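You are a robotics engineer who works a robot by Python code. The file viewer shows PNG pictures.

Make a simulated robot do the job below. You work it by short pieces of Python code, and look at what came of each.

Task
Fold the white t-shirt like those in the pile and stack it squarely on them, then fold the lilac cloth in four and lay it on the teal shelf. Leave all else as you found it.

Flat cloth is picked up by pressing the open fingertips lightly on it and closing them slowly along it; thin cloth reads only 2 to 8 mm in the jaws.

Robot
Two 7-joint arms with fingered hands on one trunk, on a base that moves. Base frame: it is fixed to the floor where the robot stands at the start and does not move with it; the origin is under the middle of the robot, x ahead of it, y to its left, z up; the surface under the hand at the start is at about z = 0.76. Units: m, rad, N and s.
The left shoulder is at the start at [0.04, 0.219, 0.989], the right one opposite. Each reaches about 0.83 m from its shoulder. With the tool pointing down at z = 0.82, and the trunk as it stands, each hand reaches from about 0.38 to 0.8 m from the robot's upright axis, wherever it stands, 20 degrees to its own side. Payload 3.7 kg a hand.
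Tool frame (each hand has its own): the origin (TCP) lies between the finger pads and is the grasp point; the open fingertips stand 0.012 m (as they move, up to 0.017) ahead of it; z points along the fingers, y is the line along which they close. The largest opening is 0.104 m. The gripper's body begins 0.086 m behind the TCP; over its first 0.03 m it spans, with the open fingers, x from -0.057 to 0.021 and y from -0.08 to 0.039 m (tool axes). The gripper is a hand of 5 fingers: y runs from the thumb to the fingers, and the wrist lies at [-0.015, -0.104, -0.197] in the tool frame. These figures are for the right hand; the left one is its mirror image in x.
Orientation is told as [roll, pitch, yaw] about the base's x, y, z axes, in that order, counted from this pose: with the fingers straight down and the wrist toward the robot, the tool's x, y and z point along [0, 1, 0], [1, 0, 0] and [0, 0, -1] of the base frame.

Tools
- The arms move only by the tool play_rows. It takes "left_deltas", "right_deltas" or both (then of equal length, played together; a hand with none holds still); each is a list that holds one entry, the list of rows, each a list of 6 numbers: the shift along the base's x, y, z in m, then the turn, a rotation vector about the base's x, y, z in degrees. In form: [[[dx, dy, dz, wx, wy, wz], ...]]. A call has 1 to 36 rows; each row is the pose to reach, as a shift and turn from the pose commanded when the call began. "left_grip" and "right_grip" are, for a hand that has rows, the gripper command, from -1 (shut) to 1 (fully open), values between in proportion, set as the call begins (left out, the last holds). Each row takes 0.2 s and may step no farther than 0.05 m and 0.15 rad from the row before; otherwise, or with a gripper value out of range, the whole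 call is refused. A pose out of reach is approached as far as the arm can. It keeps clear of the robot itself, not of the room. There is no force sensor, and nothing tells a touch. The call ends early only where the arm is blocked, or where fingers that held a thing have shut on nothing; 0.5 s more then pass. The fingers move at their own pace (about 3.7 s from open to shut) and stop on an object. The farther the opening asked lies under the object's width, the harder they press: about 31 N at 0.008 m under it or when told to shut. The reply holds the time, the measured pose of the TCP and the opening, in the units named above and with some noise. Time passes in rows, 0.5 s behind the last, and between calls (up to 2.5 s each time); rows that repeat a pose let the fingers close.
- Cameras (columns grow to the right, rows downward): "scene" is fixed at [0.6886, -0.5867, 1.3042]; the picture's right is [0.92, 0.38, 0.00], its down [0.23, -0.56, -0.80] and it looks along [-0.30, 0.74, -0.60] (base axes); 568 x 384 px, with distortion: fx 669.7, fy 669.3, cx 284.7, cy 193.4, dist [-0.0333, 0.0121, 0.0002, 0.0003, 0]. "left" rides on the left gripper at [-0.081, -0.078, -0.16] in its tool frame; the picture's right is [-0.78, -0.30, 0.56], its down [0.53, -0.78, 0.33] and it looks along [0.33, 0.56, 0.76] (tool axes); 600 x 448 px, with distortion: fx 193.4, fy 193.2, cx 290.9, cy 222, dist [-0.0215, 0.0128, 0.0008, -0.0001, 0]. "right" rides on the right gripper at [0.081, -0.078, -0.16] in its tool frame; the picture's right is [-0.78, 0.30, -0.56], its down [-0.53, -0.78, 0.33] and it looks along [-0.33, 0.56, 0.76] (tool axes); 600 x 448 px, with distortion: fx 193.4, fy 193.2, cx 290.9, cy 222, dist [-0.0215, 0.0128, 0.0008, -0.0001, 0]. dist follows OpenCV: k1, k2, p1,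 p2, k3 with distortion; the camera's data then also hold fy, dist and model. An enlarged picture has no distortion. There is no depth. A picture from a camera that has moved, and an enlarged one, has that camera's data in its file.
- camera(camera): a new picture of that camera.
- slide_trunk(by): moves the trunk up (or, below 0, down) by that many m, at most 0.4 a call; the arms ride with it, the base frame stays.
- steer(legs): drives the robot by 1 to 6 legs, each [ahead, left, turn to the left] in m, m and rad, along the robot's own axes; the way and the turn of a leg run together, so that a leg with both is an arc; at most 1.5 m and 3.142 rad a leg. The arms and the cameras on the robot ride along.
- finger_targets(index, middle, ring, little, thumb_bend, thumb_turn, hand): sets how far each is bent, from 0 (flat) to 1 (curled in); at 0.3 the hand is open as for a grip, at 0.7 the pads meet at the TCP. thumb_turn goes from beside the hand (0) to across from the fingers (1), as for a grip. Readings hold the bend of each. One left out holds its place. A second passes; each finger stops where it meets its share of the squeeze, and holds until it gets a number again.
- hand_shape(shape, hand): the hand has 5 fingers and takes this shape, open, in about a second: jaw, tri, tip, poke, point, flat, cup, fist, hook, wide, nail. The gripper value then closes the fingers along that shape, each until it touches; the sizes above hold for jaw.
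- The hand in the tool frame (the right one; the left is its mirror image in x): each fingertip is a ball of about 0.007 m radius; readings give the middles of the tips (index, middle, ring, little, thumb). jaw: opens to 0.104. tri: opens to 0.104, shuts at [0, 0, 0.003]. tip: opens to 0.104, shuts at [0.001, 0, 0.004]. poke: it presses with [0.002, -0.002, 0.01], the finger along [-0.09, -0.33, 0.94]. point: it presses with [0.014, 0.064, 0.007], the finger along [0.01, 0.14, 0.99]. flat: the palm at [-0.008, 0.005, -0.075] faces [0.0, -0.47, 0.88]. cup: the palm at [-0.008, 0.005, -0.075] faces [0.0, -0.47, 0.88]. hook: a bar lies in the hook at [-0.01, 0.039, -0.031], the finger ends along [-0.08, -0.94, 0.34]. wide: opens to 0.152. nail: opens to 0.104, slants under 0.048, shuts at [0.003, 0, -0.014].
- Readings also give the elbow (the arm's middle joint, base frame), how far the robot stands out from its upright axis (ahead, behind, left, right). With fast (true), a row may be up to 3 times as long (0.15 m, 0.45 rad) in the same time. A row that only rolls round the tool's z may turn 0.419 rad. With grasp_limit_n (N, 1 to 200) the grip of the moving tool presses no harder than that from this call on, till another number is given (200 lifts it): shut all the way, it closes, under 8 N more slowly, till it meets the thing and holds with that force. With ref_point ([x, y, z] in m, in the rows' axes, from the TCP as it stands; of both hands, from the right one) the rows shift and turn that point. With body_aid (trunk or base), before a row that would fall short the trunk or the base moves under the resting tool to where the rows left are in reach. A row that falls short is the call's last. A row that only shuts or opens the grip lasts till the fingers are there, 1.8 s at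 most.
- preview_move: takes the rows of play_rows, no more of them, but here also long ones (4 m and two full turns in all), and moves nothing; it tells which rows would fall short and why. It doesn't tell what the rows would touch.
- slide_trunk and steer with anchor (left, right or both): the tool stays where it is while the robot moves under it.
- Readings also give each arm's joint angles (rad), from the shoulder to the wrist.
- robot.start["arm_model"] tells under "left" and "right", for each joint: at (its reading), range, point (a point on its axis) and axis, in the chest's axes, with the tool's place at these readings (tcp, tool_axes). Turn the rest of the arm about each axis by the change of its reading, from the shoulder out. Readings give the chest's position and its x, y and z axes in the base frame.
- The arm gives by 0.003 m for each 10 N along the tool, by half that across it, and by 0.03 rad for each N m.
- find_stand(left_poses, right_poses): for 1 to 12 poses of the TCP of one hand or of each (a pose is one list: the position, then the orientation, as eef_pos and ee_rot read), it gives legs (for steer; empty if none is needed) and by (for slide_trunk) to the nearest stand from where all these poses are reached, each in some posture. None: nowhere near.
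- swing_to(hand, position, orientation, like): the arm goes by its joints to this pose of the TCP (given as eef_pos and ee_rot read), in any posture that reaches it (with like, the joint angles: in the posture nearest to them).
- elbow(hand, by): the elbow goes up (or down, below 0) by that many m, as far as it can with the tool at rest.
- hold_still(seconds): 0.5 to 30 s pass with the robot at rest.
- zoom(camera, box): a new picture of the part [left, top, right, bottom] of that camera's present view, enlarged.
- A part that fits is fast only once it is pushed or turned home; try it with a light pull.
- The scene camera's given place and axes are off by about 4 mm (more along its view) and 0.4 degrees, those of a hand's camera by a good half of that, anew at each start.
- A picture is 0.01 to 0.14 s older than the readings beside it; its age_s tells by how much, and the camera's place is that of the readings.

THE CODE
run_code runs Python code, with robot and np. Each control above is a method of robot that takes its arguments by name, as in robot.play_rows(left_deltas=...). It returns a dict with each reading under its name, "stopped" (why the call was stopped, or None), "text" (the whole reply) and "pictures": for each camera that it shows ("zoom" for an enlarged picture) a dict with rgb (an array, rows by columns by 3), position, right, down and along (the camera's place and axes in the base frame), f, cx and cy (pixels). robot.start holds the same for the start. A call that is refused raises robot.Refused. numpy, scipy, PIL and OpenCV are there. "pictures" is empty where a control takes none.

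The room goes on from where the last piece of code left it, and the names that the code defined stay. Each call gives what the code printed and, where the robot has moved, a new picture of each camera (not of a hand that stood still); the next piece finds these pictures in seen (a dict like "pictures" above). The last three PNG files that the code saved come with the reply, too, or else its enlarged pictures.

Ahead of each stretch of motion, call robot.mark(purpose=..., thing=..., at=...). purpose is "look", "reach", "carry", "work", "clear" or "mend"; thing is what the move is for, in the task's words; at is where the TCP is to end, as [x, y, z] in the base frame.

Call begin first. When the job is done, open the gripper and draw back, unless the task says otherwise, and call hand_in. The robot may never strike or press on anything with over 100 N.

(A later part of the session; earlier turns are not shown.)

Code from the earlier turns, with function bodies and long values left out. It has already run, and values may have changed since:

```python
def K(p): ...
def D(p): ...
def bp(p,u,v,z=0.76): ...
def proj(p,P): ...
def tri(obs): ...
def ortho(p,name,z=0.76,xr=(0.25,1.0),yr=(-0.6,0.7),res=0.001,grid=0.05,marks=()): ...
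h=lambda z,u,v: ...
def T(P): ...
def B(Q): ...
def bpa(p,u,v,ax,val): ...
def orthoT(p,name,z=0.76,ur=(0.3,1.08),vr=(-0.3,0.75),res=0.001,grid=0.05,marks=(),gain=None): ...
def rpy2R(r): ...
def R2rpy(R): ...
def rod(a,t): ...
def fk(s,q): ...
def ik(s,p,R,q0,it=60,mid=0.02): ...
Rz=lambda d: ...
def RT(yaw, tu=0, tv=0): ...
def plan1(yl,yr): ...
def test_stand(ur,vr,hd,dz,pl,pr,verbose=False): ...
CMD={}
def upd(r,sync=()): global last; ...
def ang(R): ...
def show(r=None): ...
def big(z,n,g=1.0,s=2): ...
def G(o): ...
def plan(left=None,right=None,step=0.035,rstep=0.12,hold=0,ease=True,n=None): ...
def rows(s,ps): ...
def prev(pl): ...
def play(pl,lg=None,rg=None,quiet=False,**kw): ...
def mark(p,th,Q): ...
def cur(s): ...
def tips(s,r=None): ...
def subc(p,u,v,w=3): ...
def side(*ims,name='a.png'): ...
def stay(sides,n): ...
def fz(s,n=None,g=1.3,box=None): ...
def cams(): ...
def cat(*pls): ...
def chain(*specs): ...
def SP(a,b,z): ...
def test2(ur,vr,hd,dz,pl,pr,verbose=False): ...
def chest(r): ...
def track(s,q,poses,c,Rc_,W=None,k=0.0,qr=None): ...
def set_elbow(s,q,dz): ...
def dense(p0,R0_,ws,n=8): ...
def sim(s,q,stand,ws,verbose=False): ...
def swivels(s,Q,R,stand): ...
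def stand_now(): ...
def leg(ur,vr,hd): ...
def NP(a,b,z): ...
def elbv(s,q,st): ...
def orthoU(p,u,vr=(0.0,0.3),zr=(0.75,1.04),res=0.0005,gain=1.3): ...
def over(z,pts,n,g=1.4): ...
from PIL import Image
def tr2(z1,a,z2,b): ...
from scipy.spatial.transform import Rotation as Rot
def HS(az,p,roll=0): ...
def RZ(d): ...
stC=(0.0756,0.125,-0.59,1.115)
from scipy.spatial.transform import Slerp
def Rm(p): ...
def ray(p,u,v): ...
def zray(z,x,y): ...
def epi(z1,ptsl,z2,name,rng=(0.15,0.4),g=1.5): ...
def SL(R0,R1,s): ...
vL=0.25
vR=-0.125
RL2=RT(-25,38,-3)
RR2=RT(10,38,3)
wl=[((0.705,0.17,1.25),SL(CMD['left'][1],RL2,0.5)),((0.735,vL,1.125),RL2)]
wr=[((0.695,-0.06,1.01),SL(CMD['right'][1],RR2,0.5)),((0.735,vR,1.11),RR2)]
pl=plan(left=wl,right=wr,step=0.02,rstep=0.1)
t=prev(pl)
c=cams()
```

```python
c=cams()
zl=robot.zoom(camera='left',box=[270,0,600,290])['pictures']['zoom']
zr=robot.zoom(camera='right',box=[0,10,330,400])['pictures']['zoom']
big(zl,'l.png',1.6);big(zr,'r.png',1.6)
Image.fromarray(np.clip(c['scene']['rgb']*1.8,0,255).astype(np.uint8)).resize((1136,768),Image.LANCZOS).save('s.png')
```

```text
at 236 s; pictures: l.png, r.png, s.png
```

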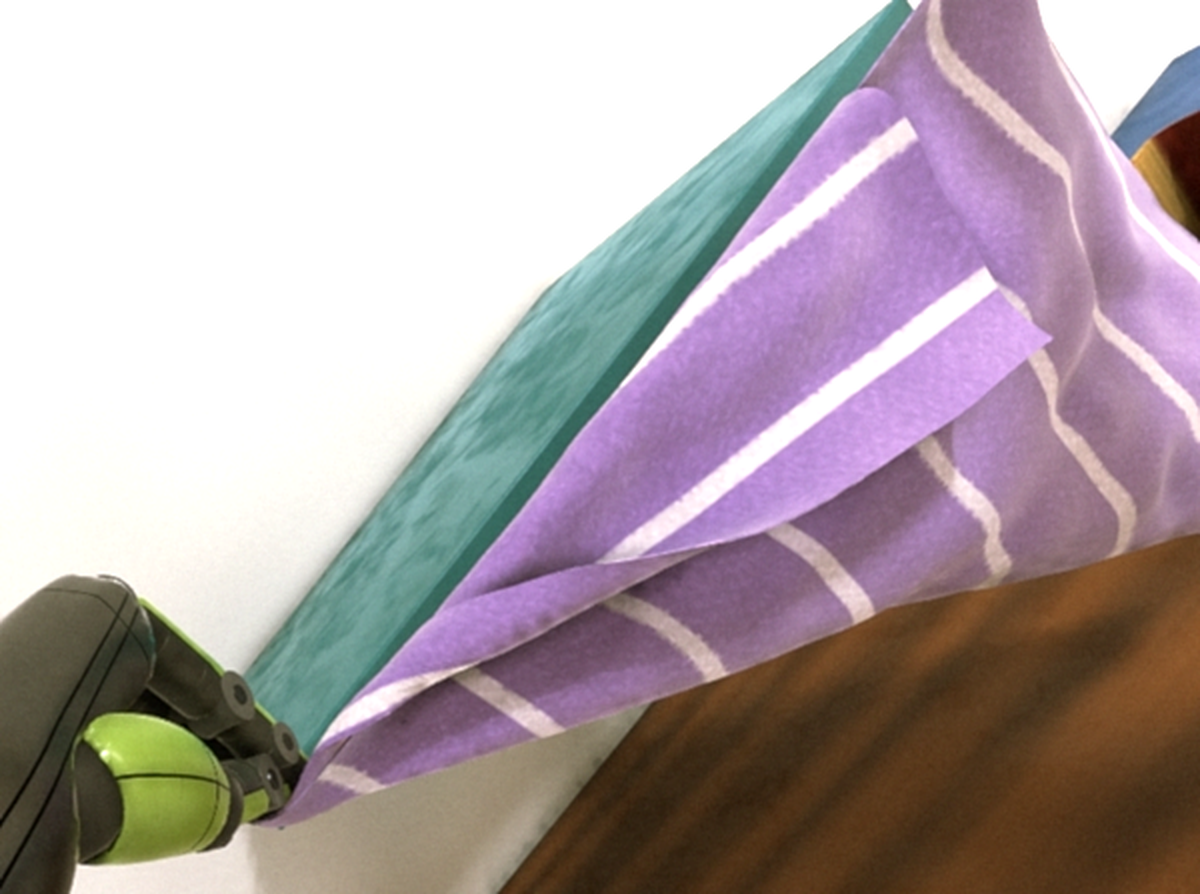

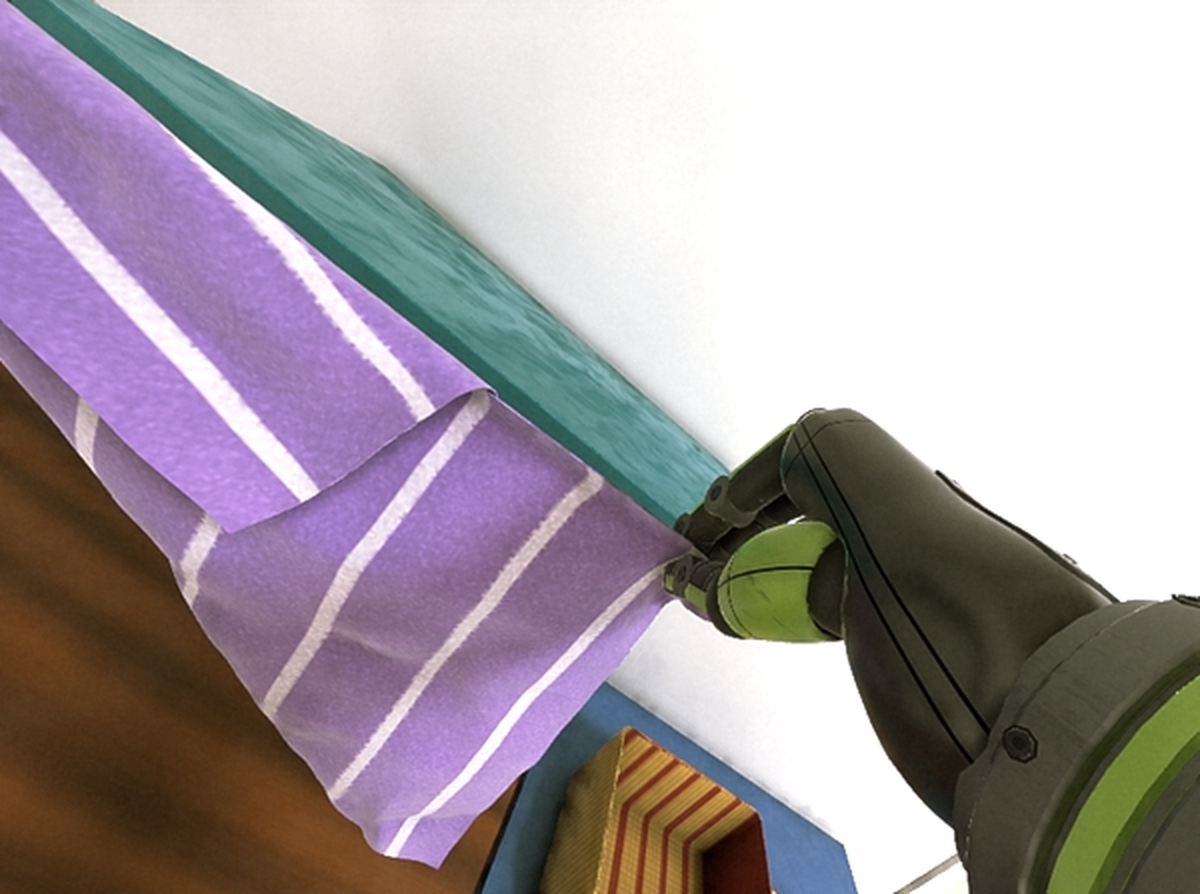

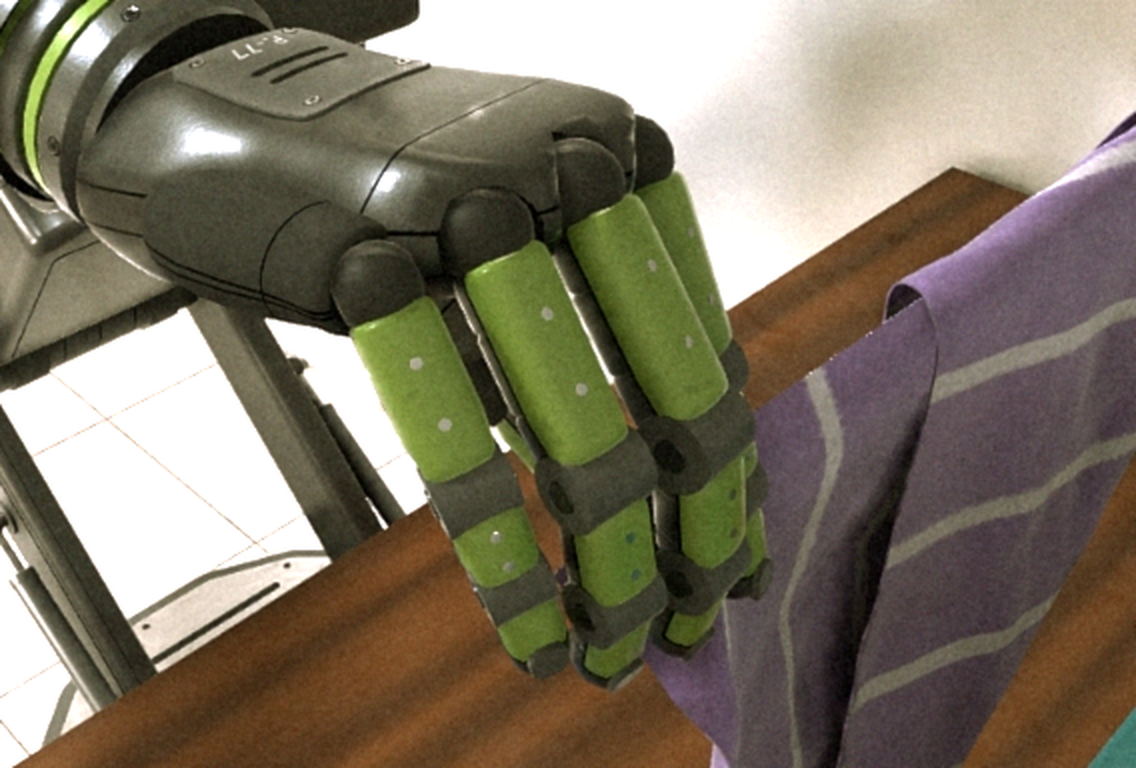

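```python
wl=[((0.70,0.235,1.05),RT(-20,38,-8)),((0.655,0.19,0.995),RT(-15,38,-12))]
wr=[((0.74,-0.095,1.205),RT(10,44,5)),((0.745,-0.025,1.28),RT(10,50,8))]
print(sim('left',last['left_joint angles'],stC,wl,verbose=True)[1]); print(sim('right',last['right_joint angles'],stC,wr,verbose=True)[1])
pl=plan(left=wl,right=wr,step=0.025,rstep=0.1)
print(np.round([np.linalg.norm(np.array(a[0])-np.array(b[0])) for a,b in zip(pl['left'],pl['right'])],3))
t=prev(pl); print(t[:60])
mark('mend','lilac cloth',(0.745,-0.025,1.28))
if 'every row' in t: r=play(pl)
```

```text
[ 1.33  0.76 -1.18  1.87  0.45 -0.93  0.92] [0.36 0.55 1.07] [0.51 0.31 1.14] 0.0
   [ 1.14  0.69 -1.18  2.03  0.15 -1.08  1.19] [0.36 0.53 1.01] [0.46 0.26 1.08] 0.0
l: err 0.000 mg 0.48(j4) elb vmax 0.55 zmin 1.01
   [ 1.52  0.77 -0.96  1.61  0.72 -0.97  0.64] [ 0.35 -0.31  1.11] [ 0.53 -0.14  1.27] 0.0
   [ 1.63  0.58 -0.95  1.52  0.6  -1.02  0.72] [ 0.38 -0.26  1.15] [ 0.53 -0.08  1.32] 0.0
r: err 0.000 mg 0.82(j4) elb vmax -0.26 zmin 1.09
[0.372 0.367 0.365 0.365 0.367 0.368 0.368 0.367 0.368 0.368]
PREVIEW 10 rows: every row is in reach
left fingertips at the last pose, as now bent (base frame): [[0.677, -0.078, 0.993], [0.69, -0.063, 0.992], [0.696, -0.048, 0.994], [0.7, -0.032, 1.004], [0.683, -0.07, 0.995]]
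right fingertips at the last pose, as now bent (base frame): [[0.69, -0.298, 1.282], [0.685, -0.315, 1.278], [0.674, -0.331, 1.28], [0.664, -0.343, 1.29], [0.683, -0.303, 1.278]]
every row is in reach
left fingertips at the last pose, as n
t 238.3 stopped None robot [0.1172, 0.0874, -0.396] chest [0.1208, 0.09, 1.1159]
  left [0.6544 0.1915 0.9971] cmd [0.655 0.19  0.995] yaw -14 z [ 0.61 -0.19 -0.77] open 0.0 q [1.14, 0.675, -1.176, 2.044, 0.148, -1.094, 1.19] elb [0.36 0.53 1.01]
  right [ 0.7452 -0.0246  1.2787] cmd [ 0.745 -0.025  1.28 ] yaw 11 z [ 0.76  0.12 -0.63] open 0.0 q [1.642, 0.604, -0.963, 1.55, 0.609, -1.021, 0.731] elb [ 0.38 -0.26  1.15]
at 238 s; pictures: scene, right, left
```

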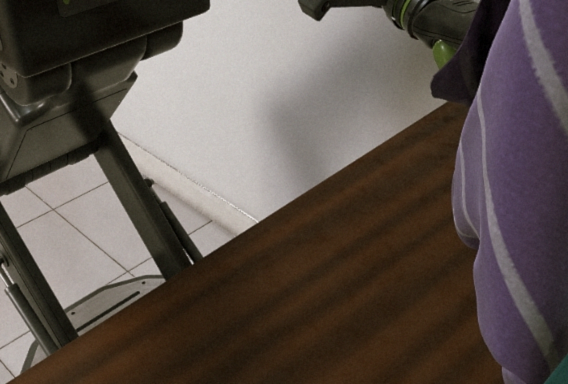

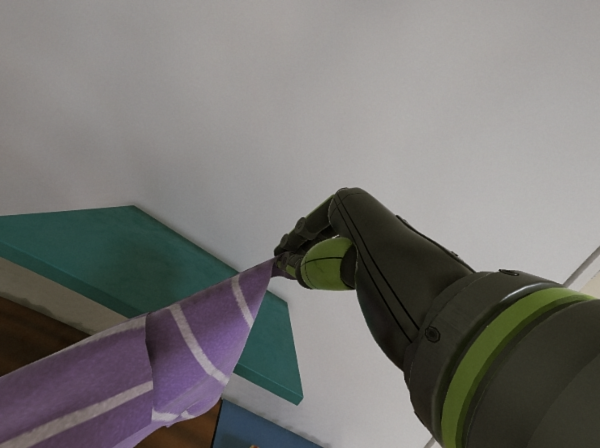

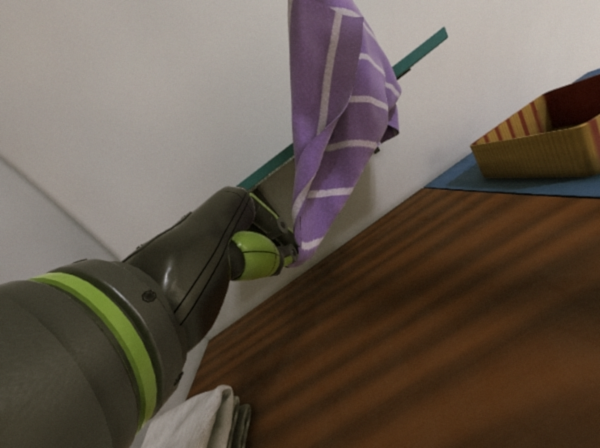

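```python
c=cams()
side(*[Image.fromarray(np.clip(c[k]['rgb']*1.6,0,255).astype(np.uint8)) for k in ('left','right')],name='a.png')
```

```text
at 241 s; pictures: a.png
```

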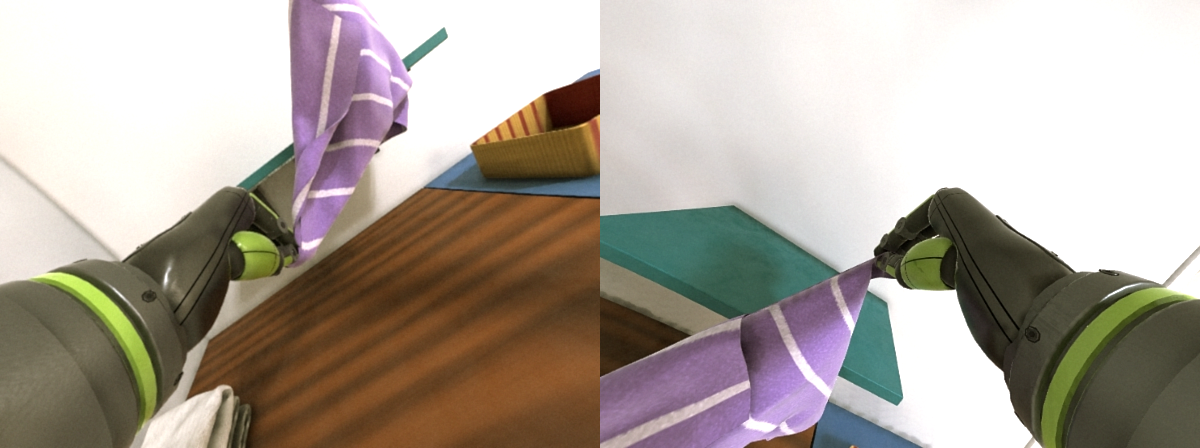

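```python
wl=[((0.66,0.11,0.985),RT(-15,38,-14))]
wr=[((0.735,0.055,1.335),RT(12,55,10))]
print(sim('left',last['left_joint angles'],stC,wl,verbose=True)[1]); print(sim('right',last['right_joint angles'],stC,wr,verbose=True)[1])
pl=plan(left=wl,right=wr,step=0.03,rstep=0.1)
print(np.round([np.linalg.norm(np.array(a[0])-np.array(b[0])) for a,b in zip(pl['left'],pl['right'])],3))
t=prev(pl); print(t[:60])
mark('mend','lilac cloth',(0.735,0.055,1.335))
if 'every row' in t: r=play(pl)
```

```text
[ 1.13  0.44 -1.22  1.9   0.04 -1.15  1.23] [0.39 0.46 1.  ] [0.47 0.19 1.07] 0.0
l: err 0.000 mg 0.48(j4) elb vmax 0.52 zmin 1.00
   [ 1.74  0.39 -0.98  1.45  0.49 -1.05  0.8 ] [ 0.4  -0.2   1.18] [ 0.52 -0.    1.36] 0.0
r: err 0.000 mg 0.79(j2) elb vmax -0.20 zmin 1.15
[0.362 0.356 0.355 0.359 0.362]
PREVIEW 5 rows: every row is in reach
left fingertips at the last pose, as now bent (base frame): [[0.652, -0.154, 0.984], [0.665, -0.14, 0.982], [0.67, -0.124, 0.983], [0.675, -0.108, 0.993], [0.657, -0.148, 0.986]]
right fingertips at the last pose, as now bent (base frame): [[0.71, -0.22, 1.337], [0.706, -0.237, 1.334], [0.696, -0.253, 1.335], [0.685, -0.265, 1.345], [0.703, -0.225, 1.332]]
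every row is in reach
left fingertips at the last pose, as n
t 245.7 stopped None robot [0.1172, 0.0874, -0.396] chest [0.121, 0.0899, 1.1159]
  left [0.6593 0.1111 0.9873] cmd [0.66  0.11  0.985] yaw -13 z [ 0.61 -0.23 -0.76] open 0.0 q [1.134, 0.435, -1.216, 1.915, 0.044, -1.164, 1.23] elb [0.39 0.46 1.  ]
  right [0.7356 0.0552 1.3342] cmd [0.735 0.055 1.335] yaw 14 z [ 0.81  0.15 -0.56] open 0.0 q [1.735, 0.407, -0.967, 1.473, 0.494, -1.063, 0.782] elb [ 0.41 -0.2   1.18]
at 246 s; pictures: scene, right, left
```

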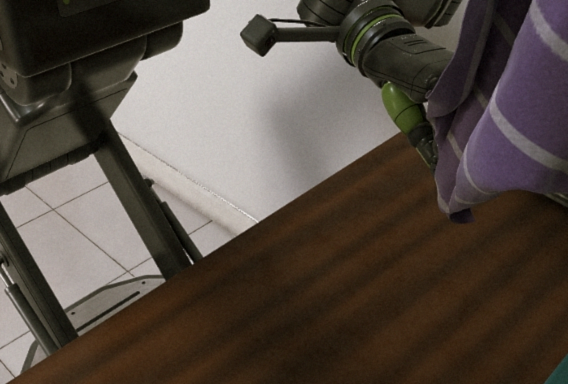

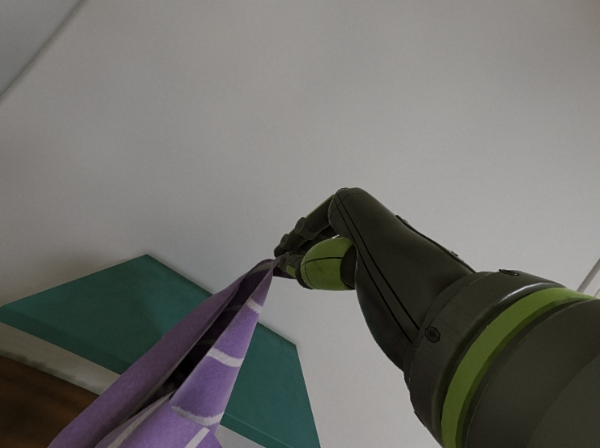

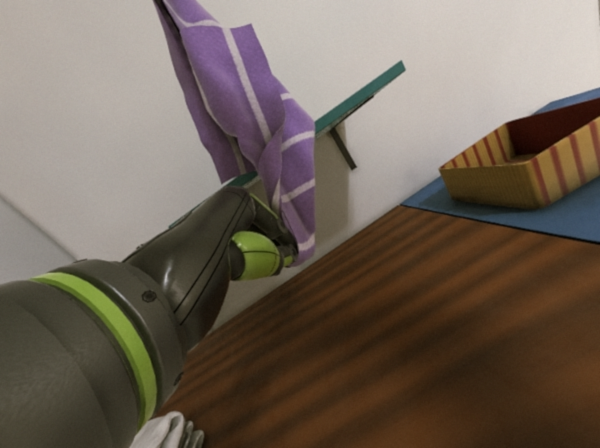

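```python
c=cams()
zl=robot.zoom(camera='left',box=[110,0,400,290])['pictures']['zoom']
zr=robot.zoom(camera='right',box=[20,230,320,448])['pictures']['zoom']
zs=robot.zoom(camera='scene',box=[330,0,568,240])['pictures']['zoom']
big(zl,'l.png',1.6);big(zr,'r.png',1.6);big(zs,'s.png',1.8)
```

```text
at 249 s; pictures: l.png, r.png, s.png
```

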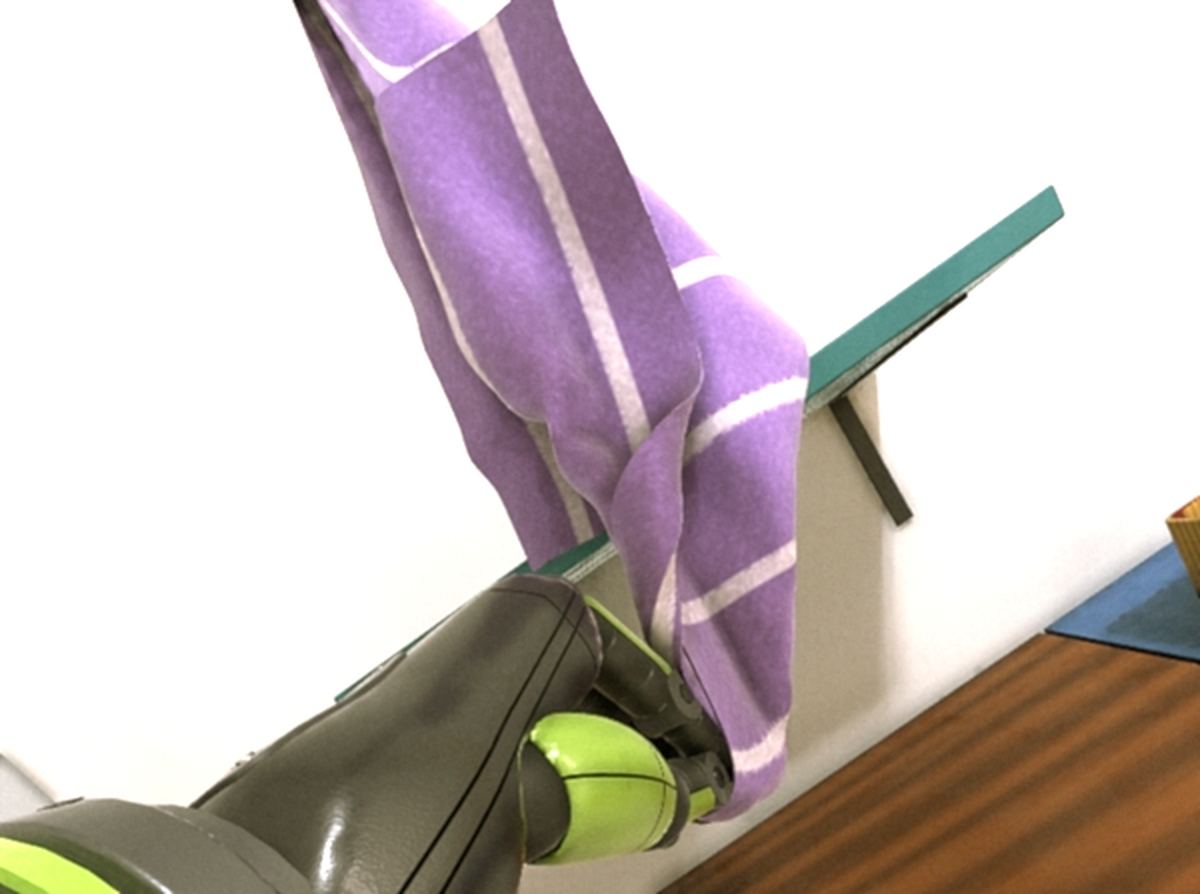

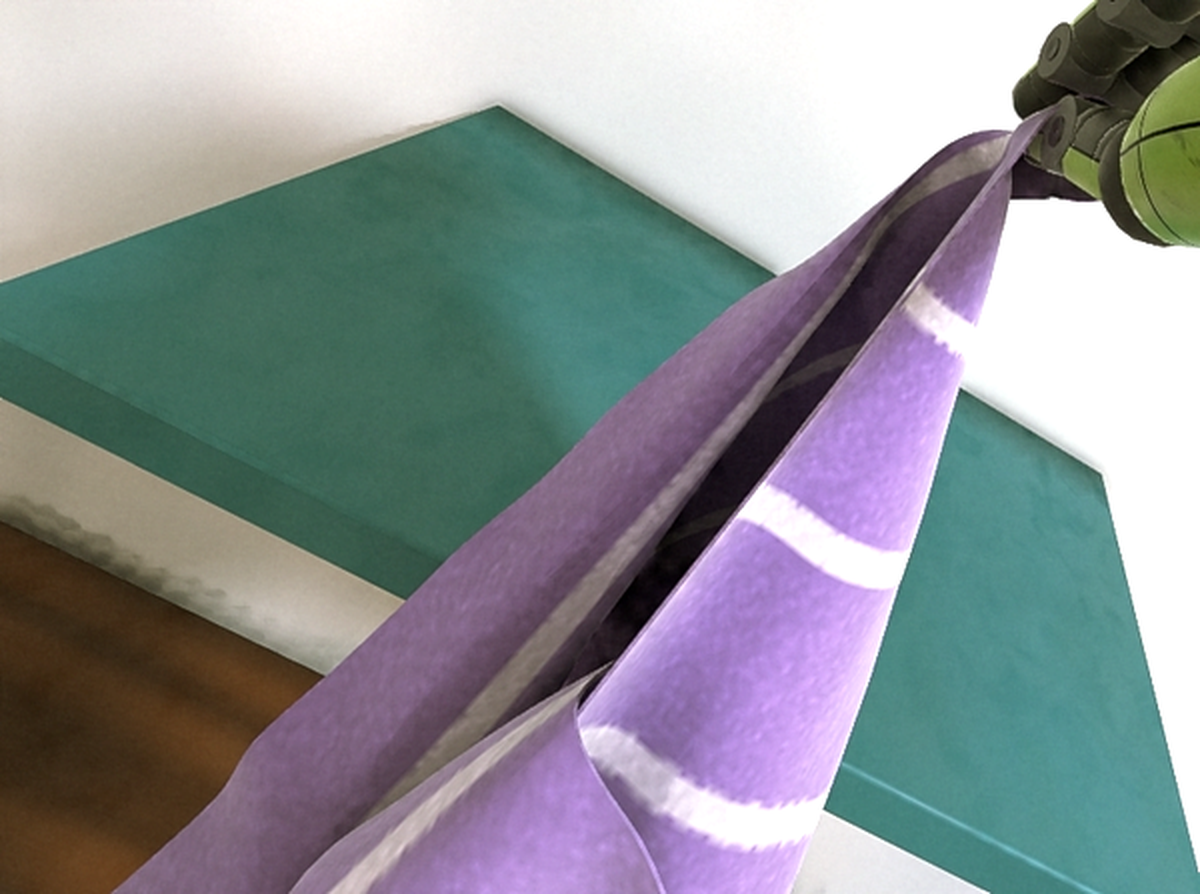

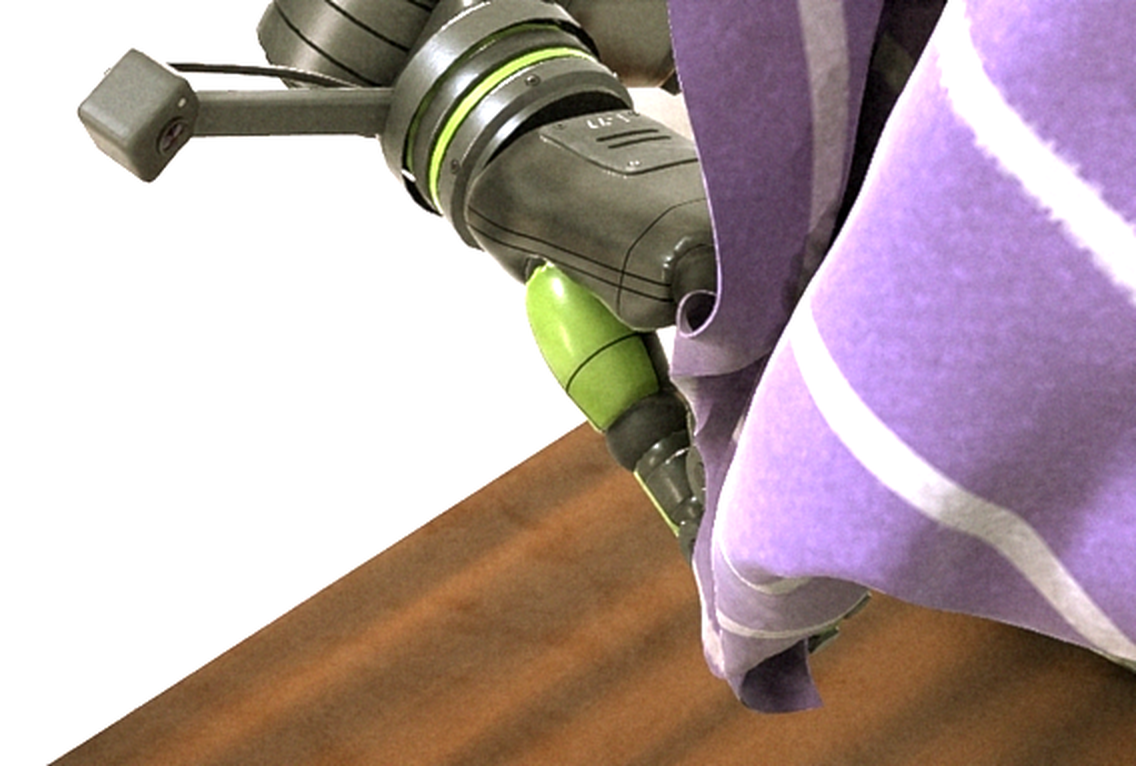

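```python
wl=[((0.675,0.04,1.0),RT(-15,40,-22))]
wr=[((0.735,0.21,1.305),RT(16,55,18))]
print(sim('left',last['left_joint angles'],stC,wl,verbose=True)[1]); print(sim('right',last['right_joint angles'],stC,wr,verbose=True)[1])
pl=plan(left=wl,right=wr,step=0.035,rstep=0.1)
print(np.round([np.linalg.norm(np.array(a[0])-np.array(b[0])) for a,b in zip(pl['left'],pl['right'])],3))
t=prev(pl); print(t[:60])
mark('mend','lilac cloth',(0.735,0.21,1.305))
if 'every row' in t: r=play(pl)
```

```text
[ 1.12  0.26 -1.2   1.74 -0.07 -1.07  1.32] [0.4  0.41 0.99] [0.48 0.13 1.06] 0.0
l: err 0.000 mg 0.62(j4) elb vmax 0.45 zmin 0.99
   [ 1.7   0.06 -1.04  1.28  0.26 -1.    0.99] [ 0.43 -0.1   1.17] [0.53 0.13 1.32] 0.0
r: err 0.000 mg 0.46(j2) elb vmax -0.10 zmin 1.17
[0.354 0.344 0.339 0.341 0.349 0.354]
PREVIEW 6 rows: every row is in reach
left fingertips at the last pose, as now bent (base frame): [[0.639, -0.224, 1.0], [0.653, -0.212, 0.996], [0.659, -0.196, 0.995], [0.664, -0.179, 1.002], [0.645, -0.218, 1.001]]
right fingertips at the last pose, as now bent (base frame): [[0.768, -0.076, 1.308], [0.765, -0.092, 1.304], [0.757, -0.11, 1.304], [0.747, -0.123, 1.312], [0.762, -0.081, 1.303]]
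every row is in reach
left fingertips at the last pose, as n
t 253.6 stopped None robot [0.1172, 0.0874, -0.396] chest [0.1215, 0.0902, 1.1152]
  left [0.676  0.0442 1.0042] cmd [0.675 0.04  1.   ] yaw -9 z [ 0.63 -0.34 -0.7 ] open 0.0 q [1.129, 0.257, -1.203, 1.749, -0.065, -1.082, 1.325] elb [0.4  0.41 0.99]
  right [0.737  0.2097 1.3024] cmd [0.735 0.21  1.305] yaw 15 z [ 0.81  0.26 -0.53] open 0.0 q [1.696, 0.08, -1.031, 1.309, 0.258, -1.016, 0.983] elb [ 0.43 -0.1   1.17]
at 254 s; pictures: scene, right, left
```

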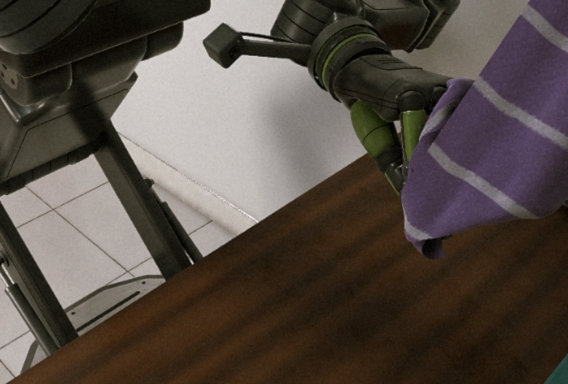

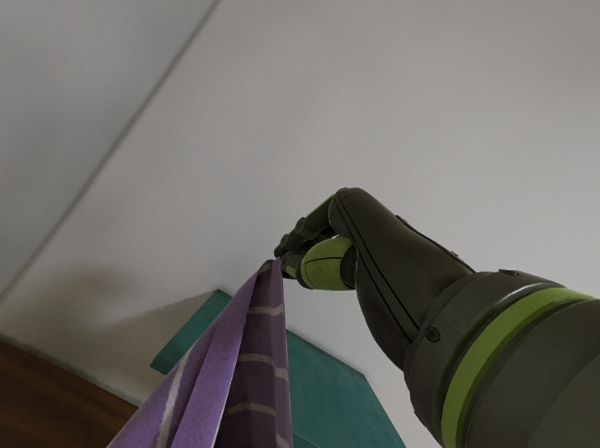

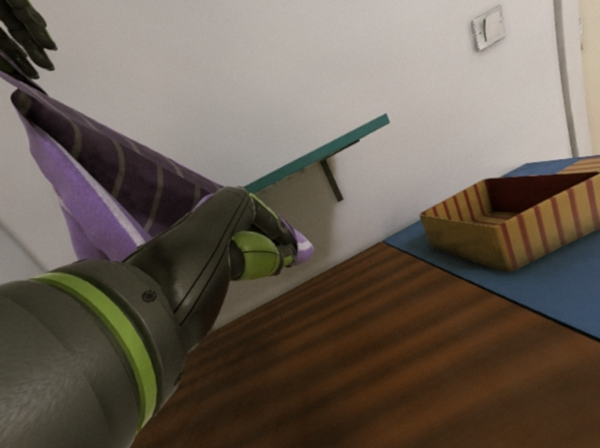

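```python
c=cams()
zl=robot.zoom(camera='left',box=[0,20,340,300])['pictures']['zoom']
zr=robot.zoom(camera='right',box=[60,230,360,448])['pictures']['zoom']
zs=robot.zoom(camera='scene',box=[300,0,568,280])['pictures']['zoom']
big(zl,'l.png',1.7);big(zr,'r.png',1.7);big(zs,'s.png',1.8)
```

```text
at 257 s; pictures: l.png, r.png, s.png
```

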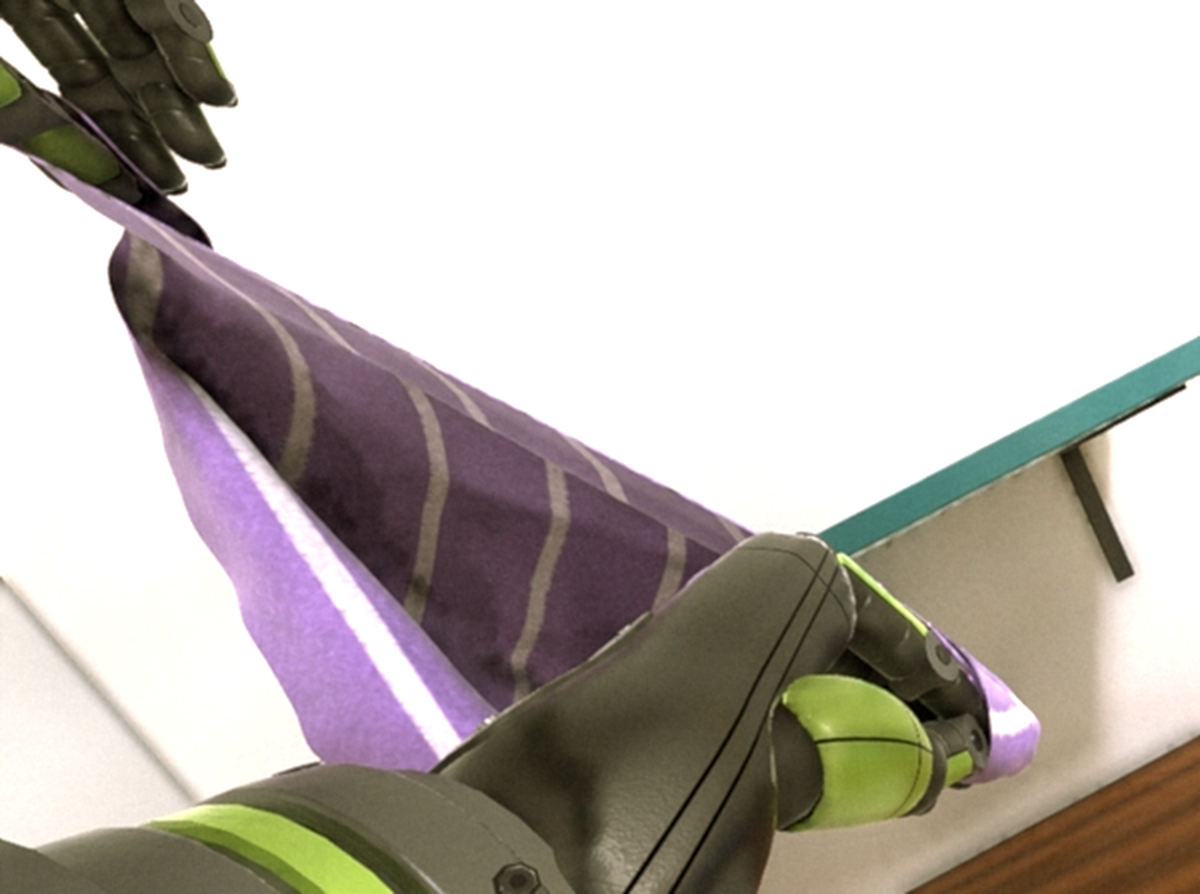

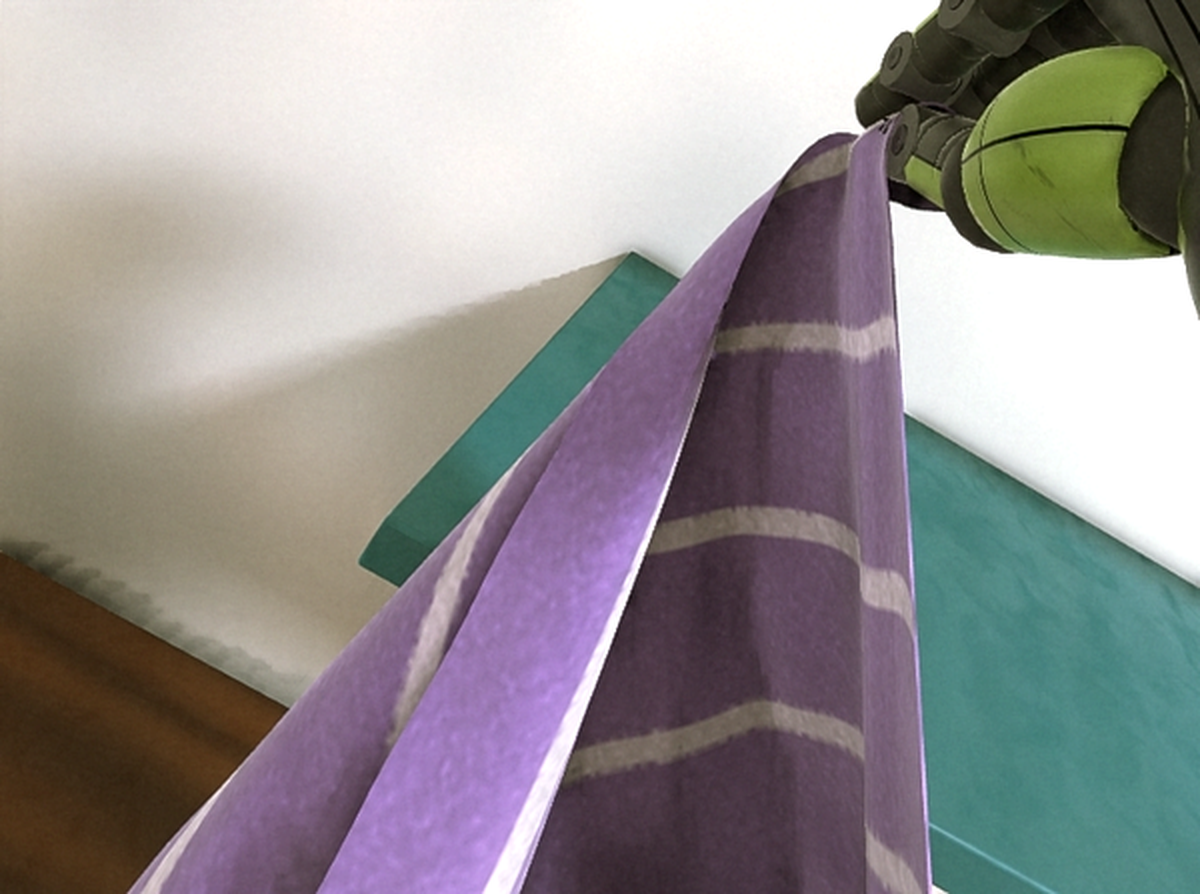

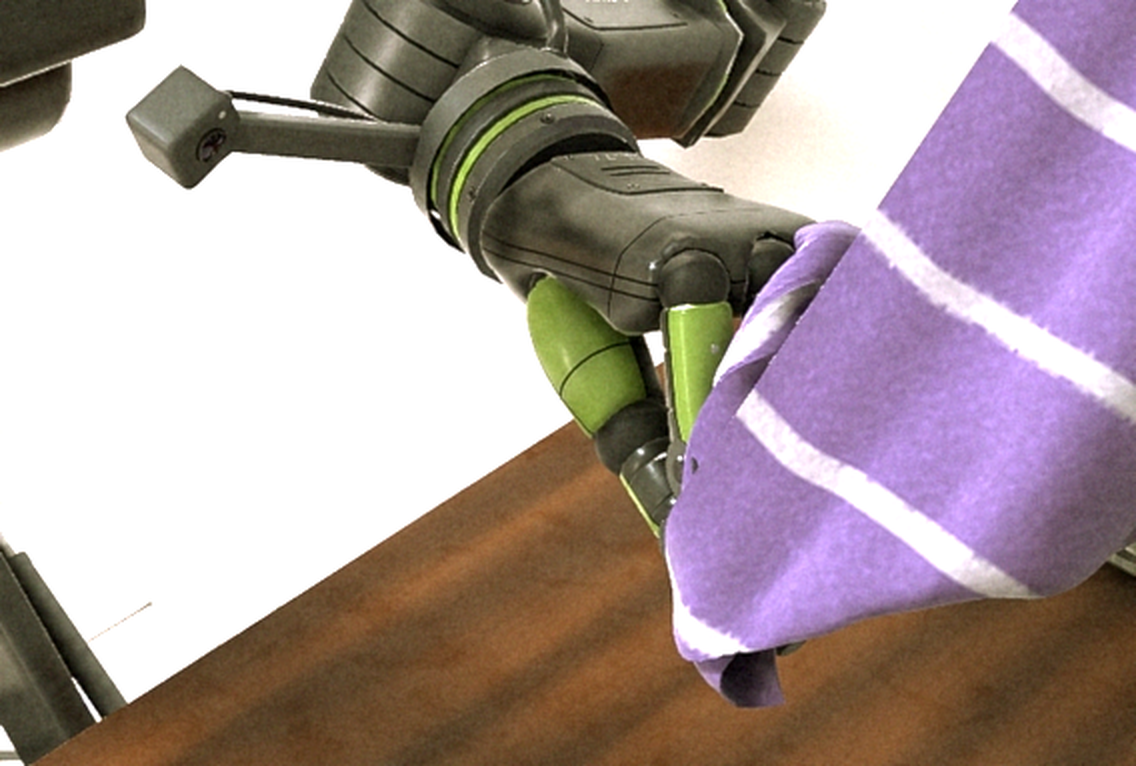

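```python
wl=[((0.61,0.10,1.03),RT(-10,14,-16)),((0.61,0.21,1.075),RT(-10,14,-10))]
wr=[((0.75,0.15,1.29),RT(15,52,14)),((0.755,0.0,1.25),RT(12,48,8))]
print(sim('left',last['left_joint angles'],stC,wl,verbose=True)[1]); print(sim('right',last['right_joint angles'],stC,wr,verbose=True)[1])
pl=plan(left=wl,right=wr,step=0.025,rstep=0.1)
print(np.round([np.linalg.norm(np.array(a[0])-np.array(b[0])) for a,b in zip(pl['left'],pl['right'])],3))
t=prev(pl); print(t[:60])
mark('mend','lilac cloth',(0.61,0.21,1.075))
if 'every row' in t: r=play(pl)
```

```text
[ 1.3   0.36 -1.03  1.88  0.64 -1.49  1.16] [0.41 0.44 1.04] [0.47 0.18 1.18] 0.0
   [ 1.37  0.6  -0.91  1.95  0.86 -1.55  0.97] [0.39 0.51 1.07] [0.47 0.27 1.23] 0.0
l: err 0.000 mg 0.45(j6) elb vmax 0.51 zmin 1.00
   [ 1.69  0.19 -1.03  1.33  0.38 -1.01  0.88] [ 0.42 -0.14  1.16] [0.54 0.08 1.32] 0.0
   [ 1.61  0.53 -0.99  1.51  0.58 -1.    0.73] [ 0.39 -0.24  1.14] [ 0.54 -0.05  1.3 ] 0.0
r: err 0.000 mg 0.50(j2) elb vmax -0.11 zmin 1.14
[0.349 0.338 0.327 0.316 0.306 0.297 0.288 0.282 0.279 0.28  0.287 0.301
 0.309]
PREVIEW 13 rows: every row is in reach
left fingertips at the last pose, as now bent (base frame): [[0.643, -0.042, 1.073], [0.654, -0.027, 1.068], [0.659, -0.011, 1.071], [0.667, 0.003, 1.081], [0.648, -0.036, 1.074]]
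right fingertips at the last pose, as now bent (base frame): [[0.708, -0.279, 1.251], [0.703, -0.297, 1.248], [0.694, -0.312, 1.251], [0.684, -0.324, 1.261], [0.701, -0.285, 1.248]]
every row is in reach
left fingertips at the last pose, as n
t 262.0 stopped None robot [0.1172, 0.0874, -0.396] chest [0.1211, 0.0899, 1.1167]
  left [0.6096 0.2105 1.0744] cmd [0.61  0.21  1.075] yaw -9 z [ 0.24 -0.17 -0.96] open 0.0 q [1.358, 0.576, -0.887, 1.963, 0.85, -1.574, 0.967] elb [0.39 0.51 1.07]
  right [0.755  0.0006 1.251 ] cmd [0.755 0.    1.25 ] yaw 13 z [ 0.74  0.12 -0.66] open 0.0 q [1.606, 0.552, -0.976, 1.531, 0.59, -1.016, 0.721] elb [ 0.39 -0.24  1.14]
at 262 s; pictures: scene, right, left
```

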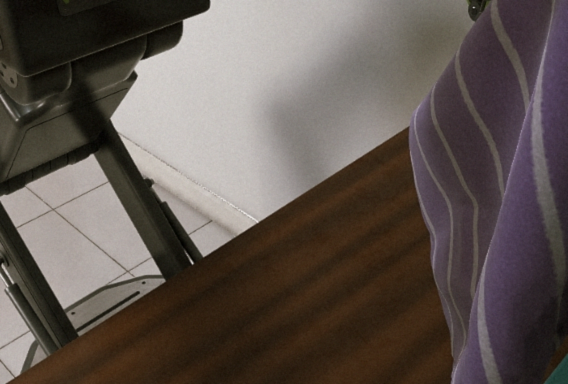

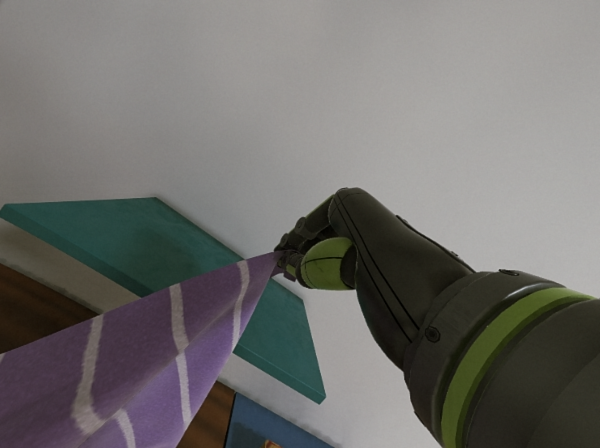

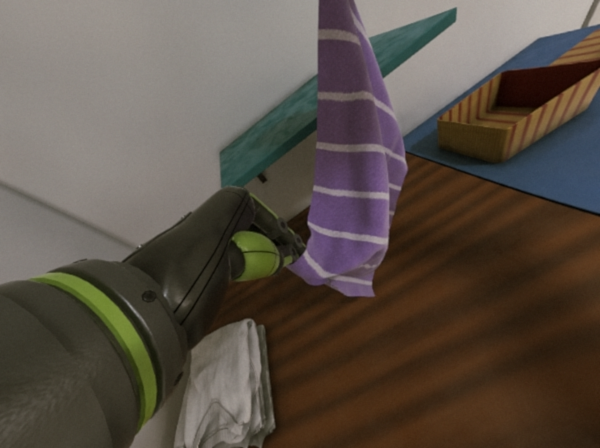

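```python
wl=[((0.66,0.245,1.11),RT(-18,24,-6)),((0.73,0.25,1.125),RT(-25,32,-3))]
wr=[((0.75,-0.075,1.17),RT(11,42,5)),((0.735,-0.118,1.11),RT(10,36,3))]
pl=plan(left=wl,right=wr,step=0.022,rstep=0.1)
print(np.round([np.linalg.norm(np.array(a[0])-np.array(b[0])) for a,b in zip(pl['left'],pl['right'])],3))
t=prev(pl); print(t[:60])
mark('work','lilac cloth',(0.73,0.25,1.125))
if 'every row' in t: r=play(pl)
```

```text
[0.311 0.315 0.319 0.325 0.331 0.34  0.348 0.355 0.364 0.368]
PREVIEW 10 rows: every row is in reach
left fingertips at the last pose, as now bent (base frame): [[0.769, -0.05, 1.121], [0.783, -0.037, 1.123], [0.79, -0.023, 1.13], [0.796, -0.011, 1.144], [0.774, -0.045, 1.126]]
right fingertips at the last pose, as now bent (base frame): [[0.647, -0.38, 1.11], [0.638, -0.398, 1.108], [0.63, -0.413, 1.111], [0.622, -0.425, 1.124], [0.638, -0.385, 1.109]]
every row is in reach
left fingertips at the last pose, as n
t 267.4 stopped None robot [0.1172, 0.0874, -0.396] chest [0.1212, 0.0897, 1.1118]
  left [0.7292 0.25   1.1246] cmd [0.73  0.25  1.125] yaw -28 z [ 0.53 -0.05 -0.85] open 0.0 q [1.433, 0.583, -0.922, 1.609, 0.798, -1.134, 0.396] elb [0.39 0.51 1.09]
  right [ 0.7352 -0.1182  1.1107] cmd [ 0.735 -0.118  1.11 ] yaw 11 z [ 0.59  0.05 -0.81] open 0.0 q [1.408, 0.881, -1.014, 1.679, 0.759, -0.946, 0.641] elb [ 0.33 -0.32  1.09]
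at 267 s; pictures: scene, right, left
```

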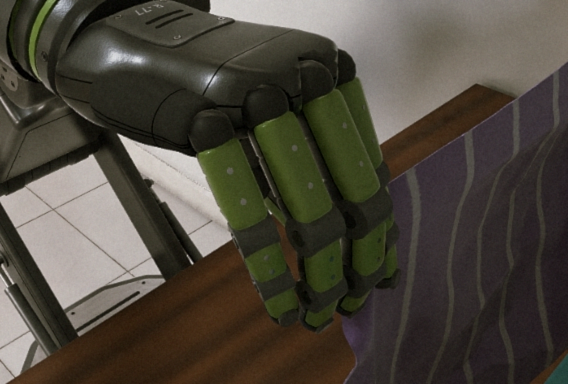

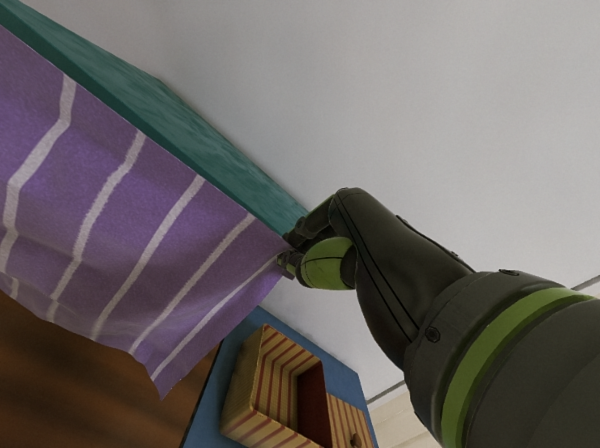

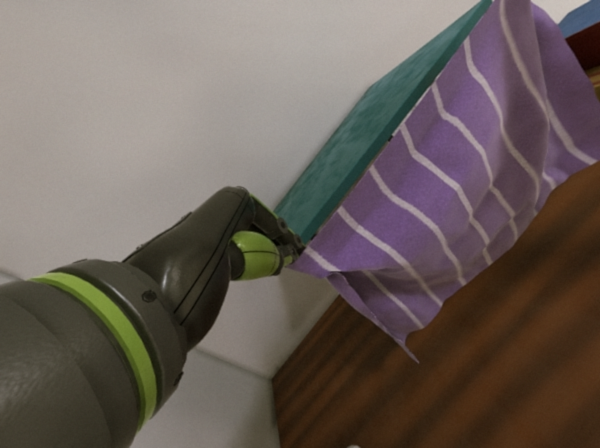

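```python
c=cams()
zl=robot.zoom(camera='left',box=[260,130,580,380])['pictures']['zoom']
zr=robot.zoom(camera='right',box=[0,170,320,410])['pictures']['zoom']
zl2=robot.zoom(camera='left',box=[265,215,385,305])['pictures']['zoom']
big(zl,'l.png',1.7);big(zr,'r.png',1.7);big(zl2,'l2.png',1.7)
print(T(zl['position']),T(zr['position']))
```

```text
[0.5558 0.2174 1.206 ] [ 0.5672 -0.0587  1.1896]
at 271 s; pictures: l.png, r.png, l2.png
```

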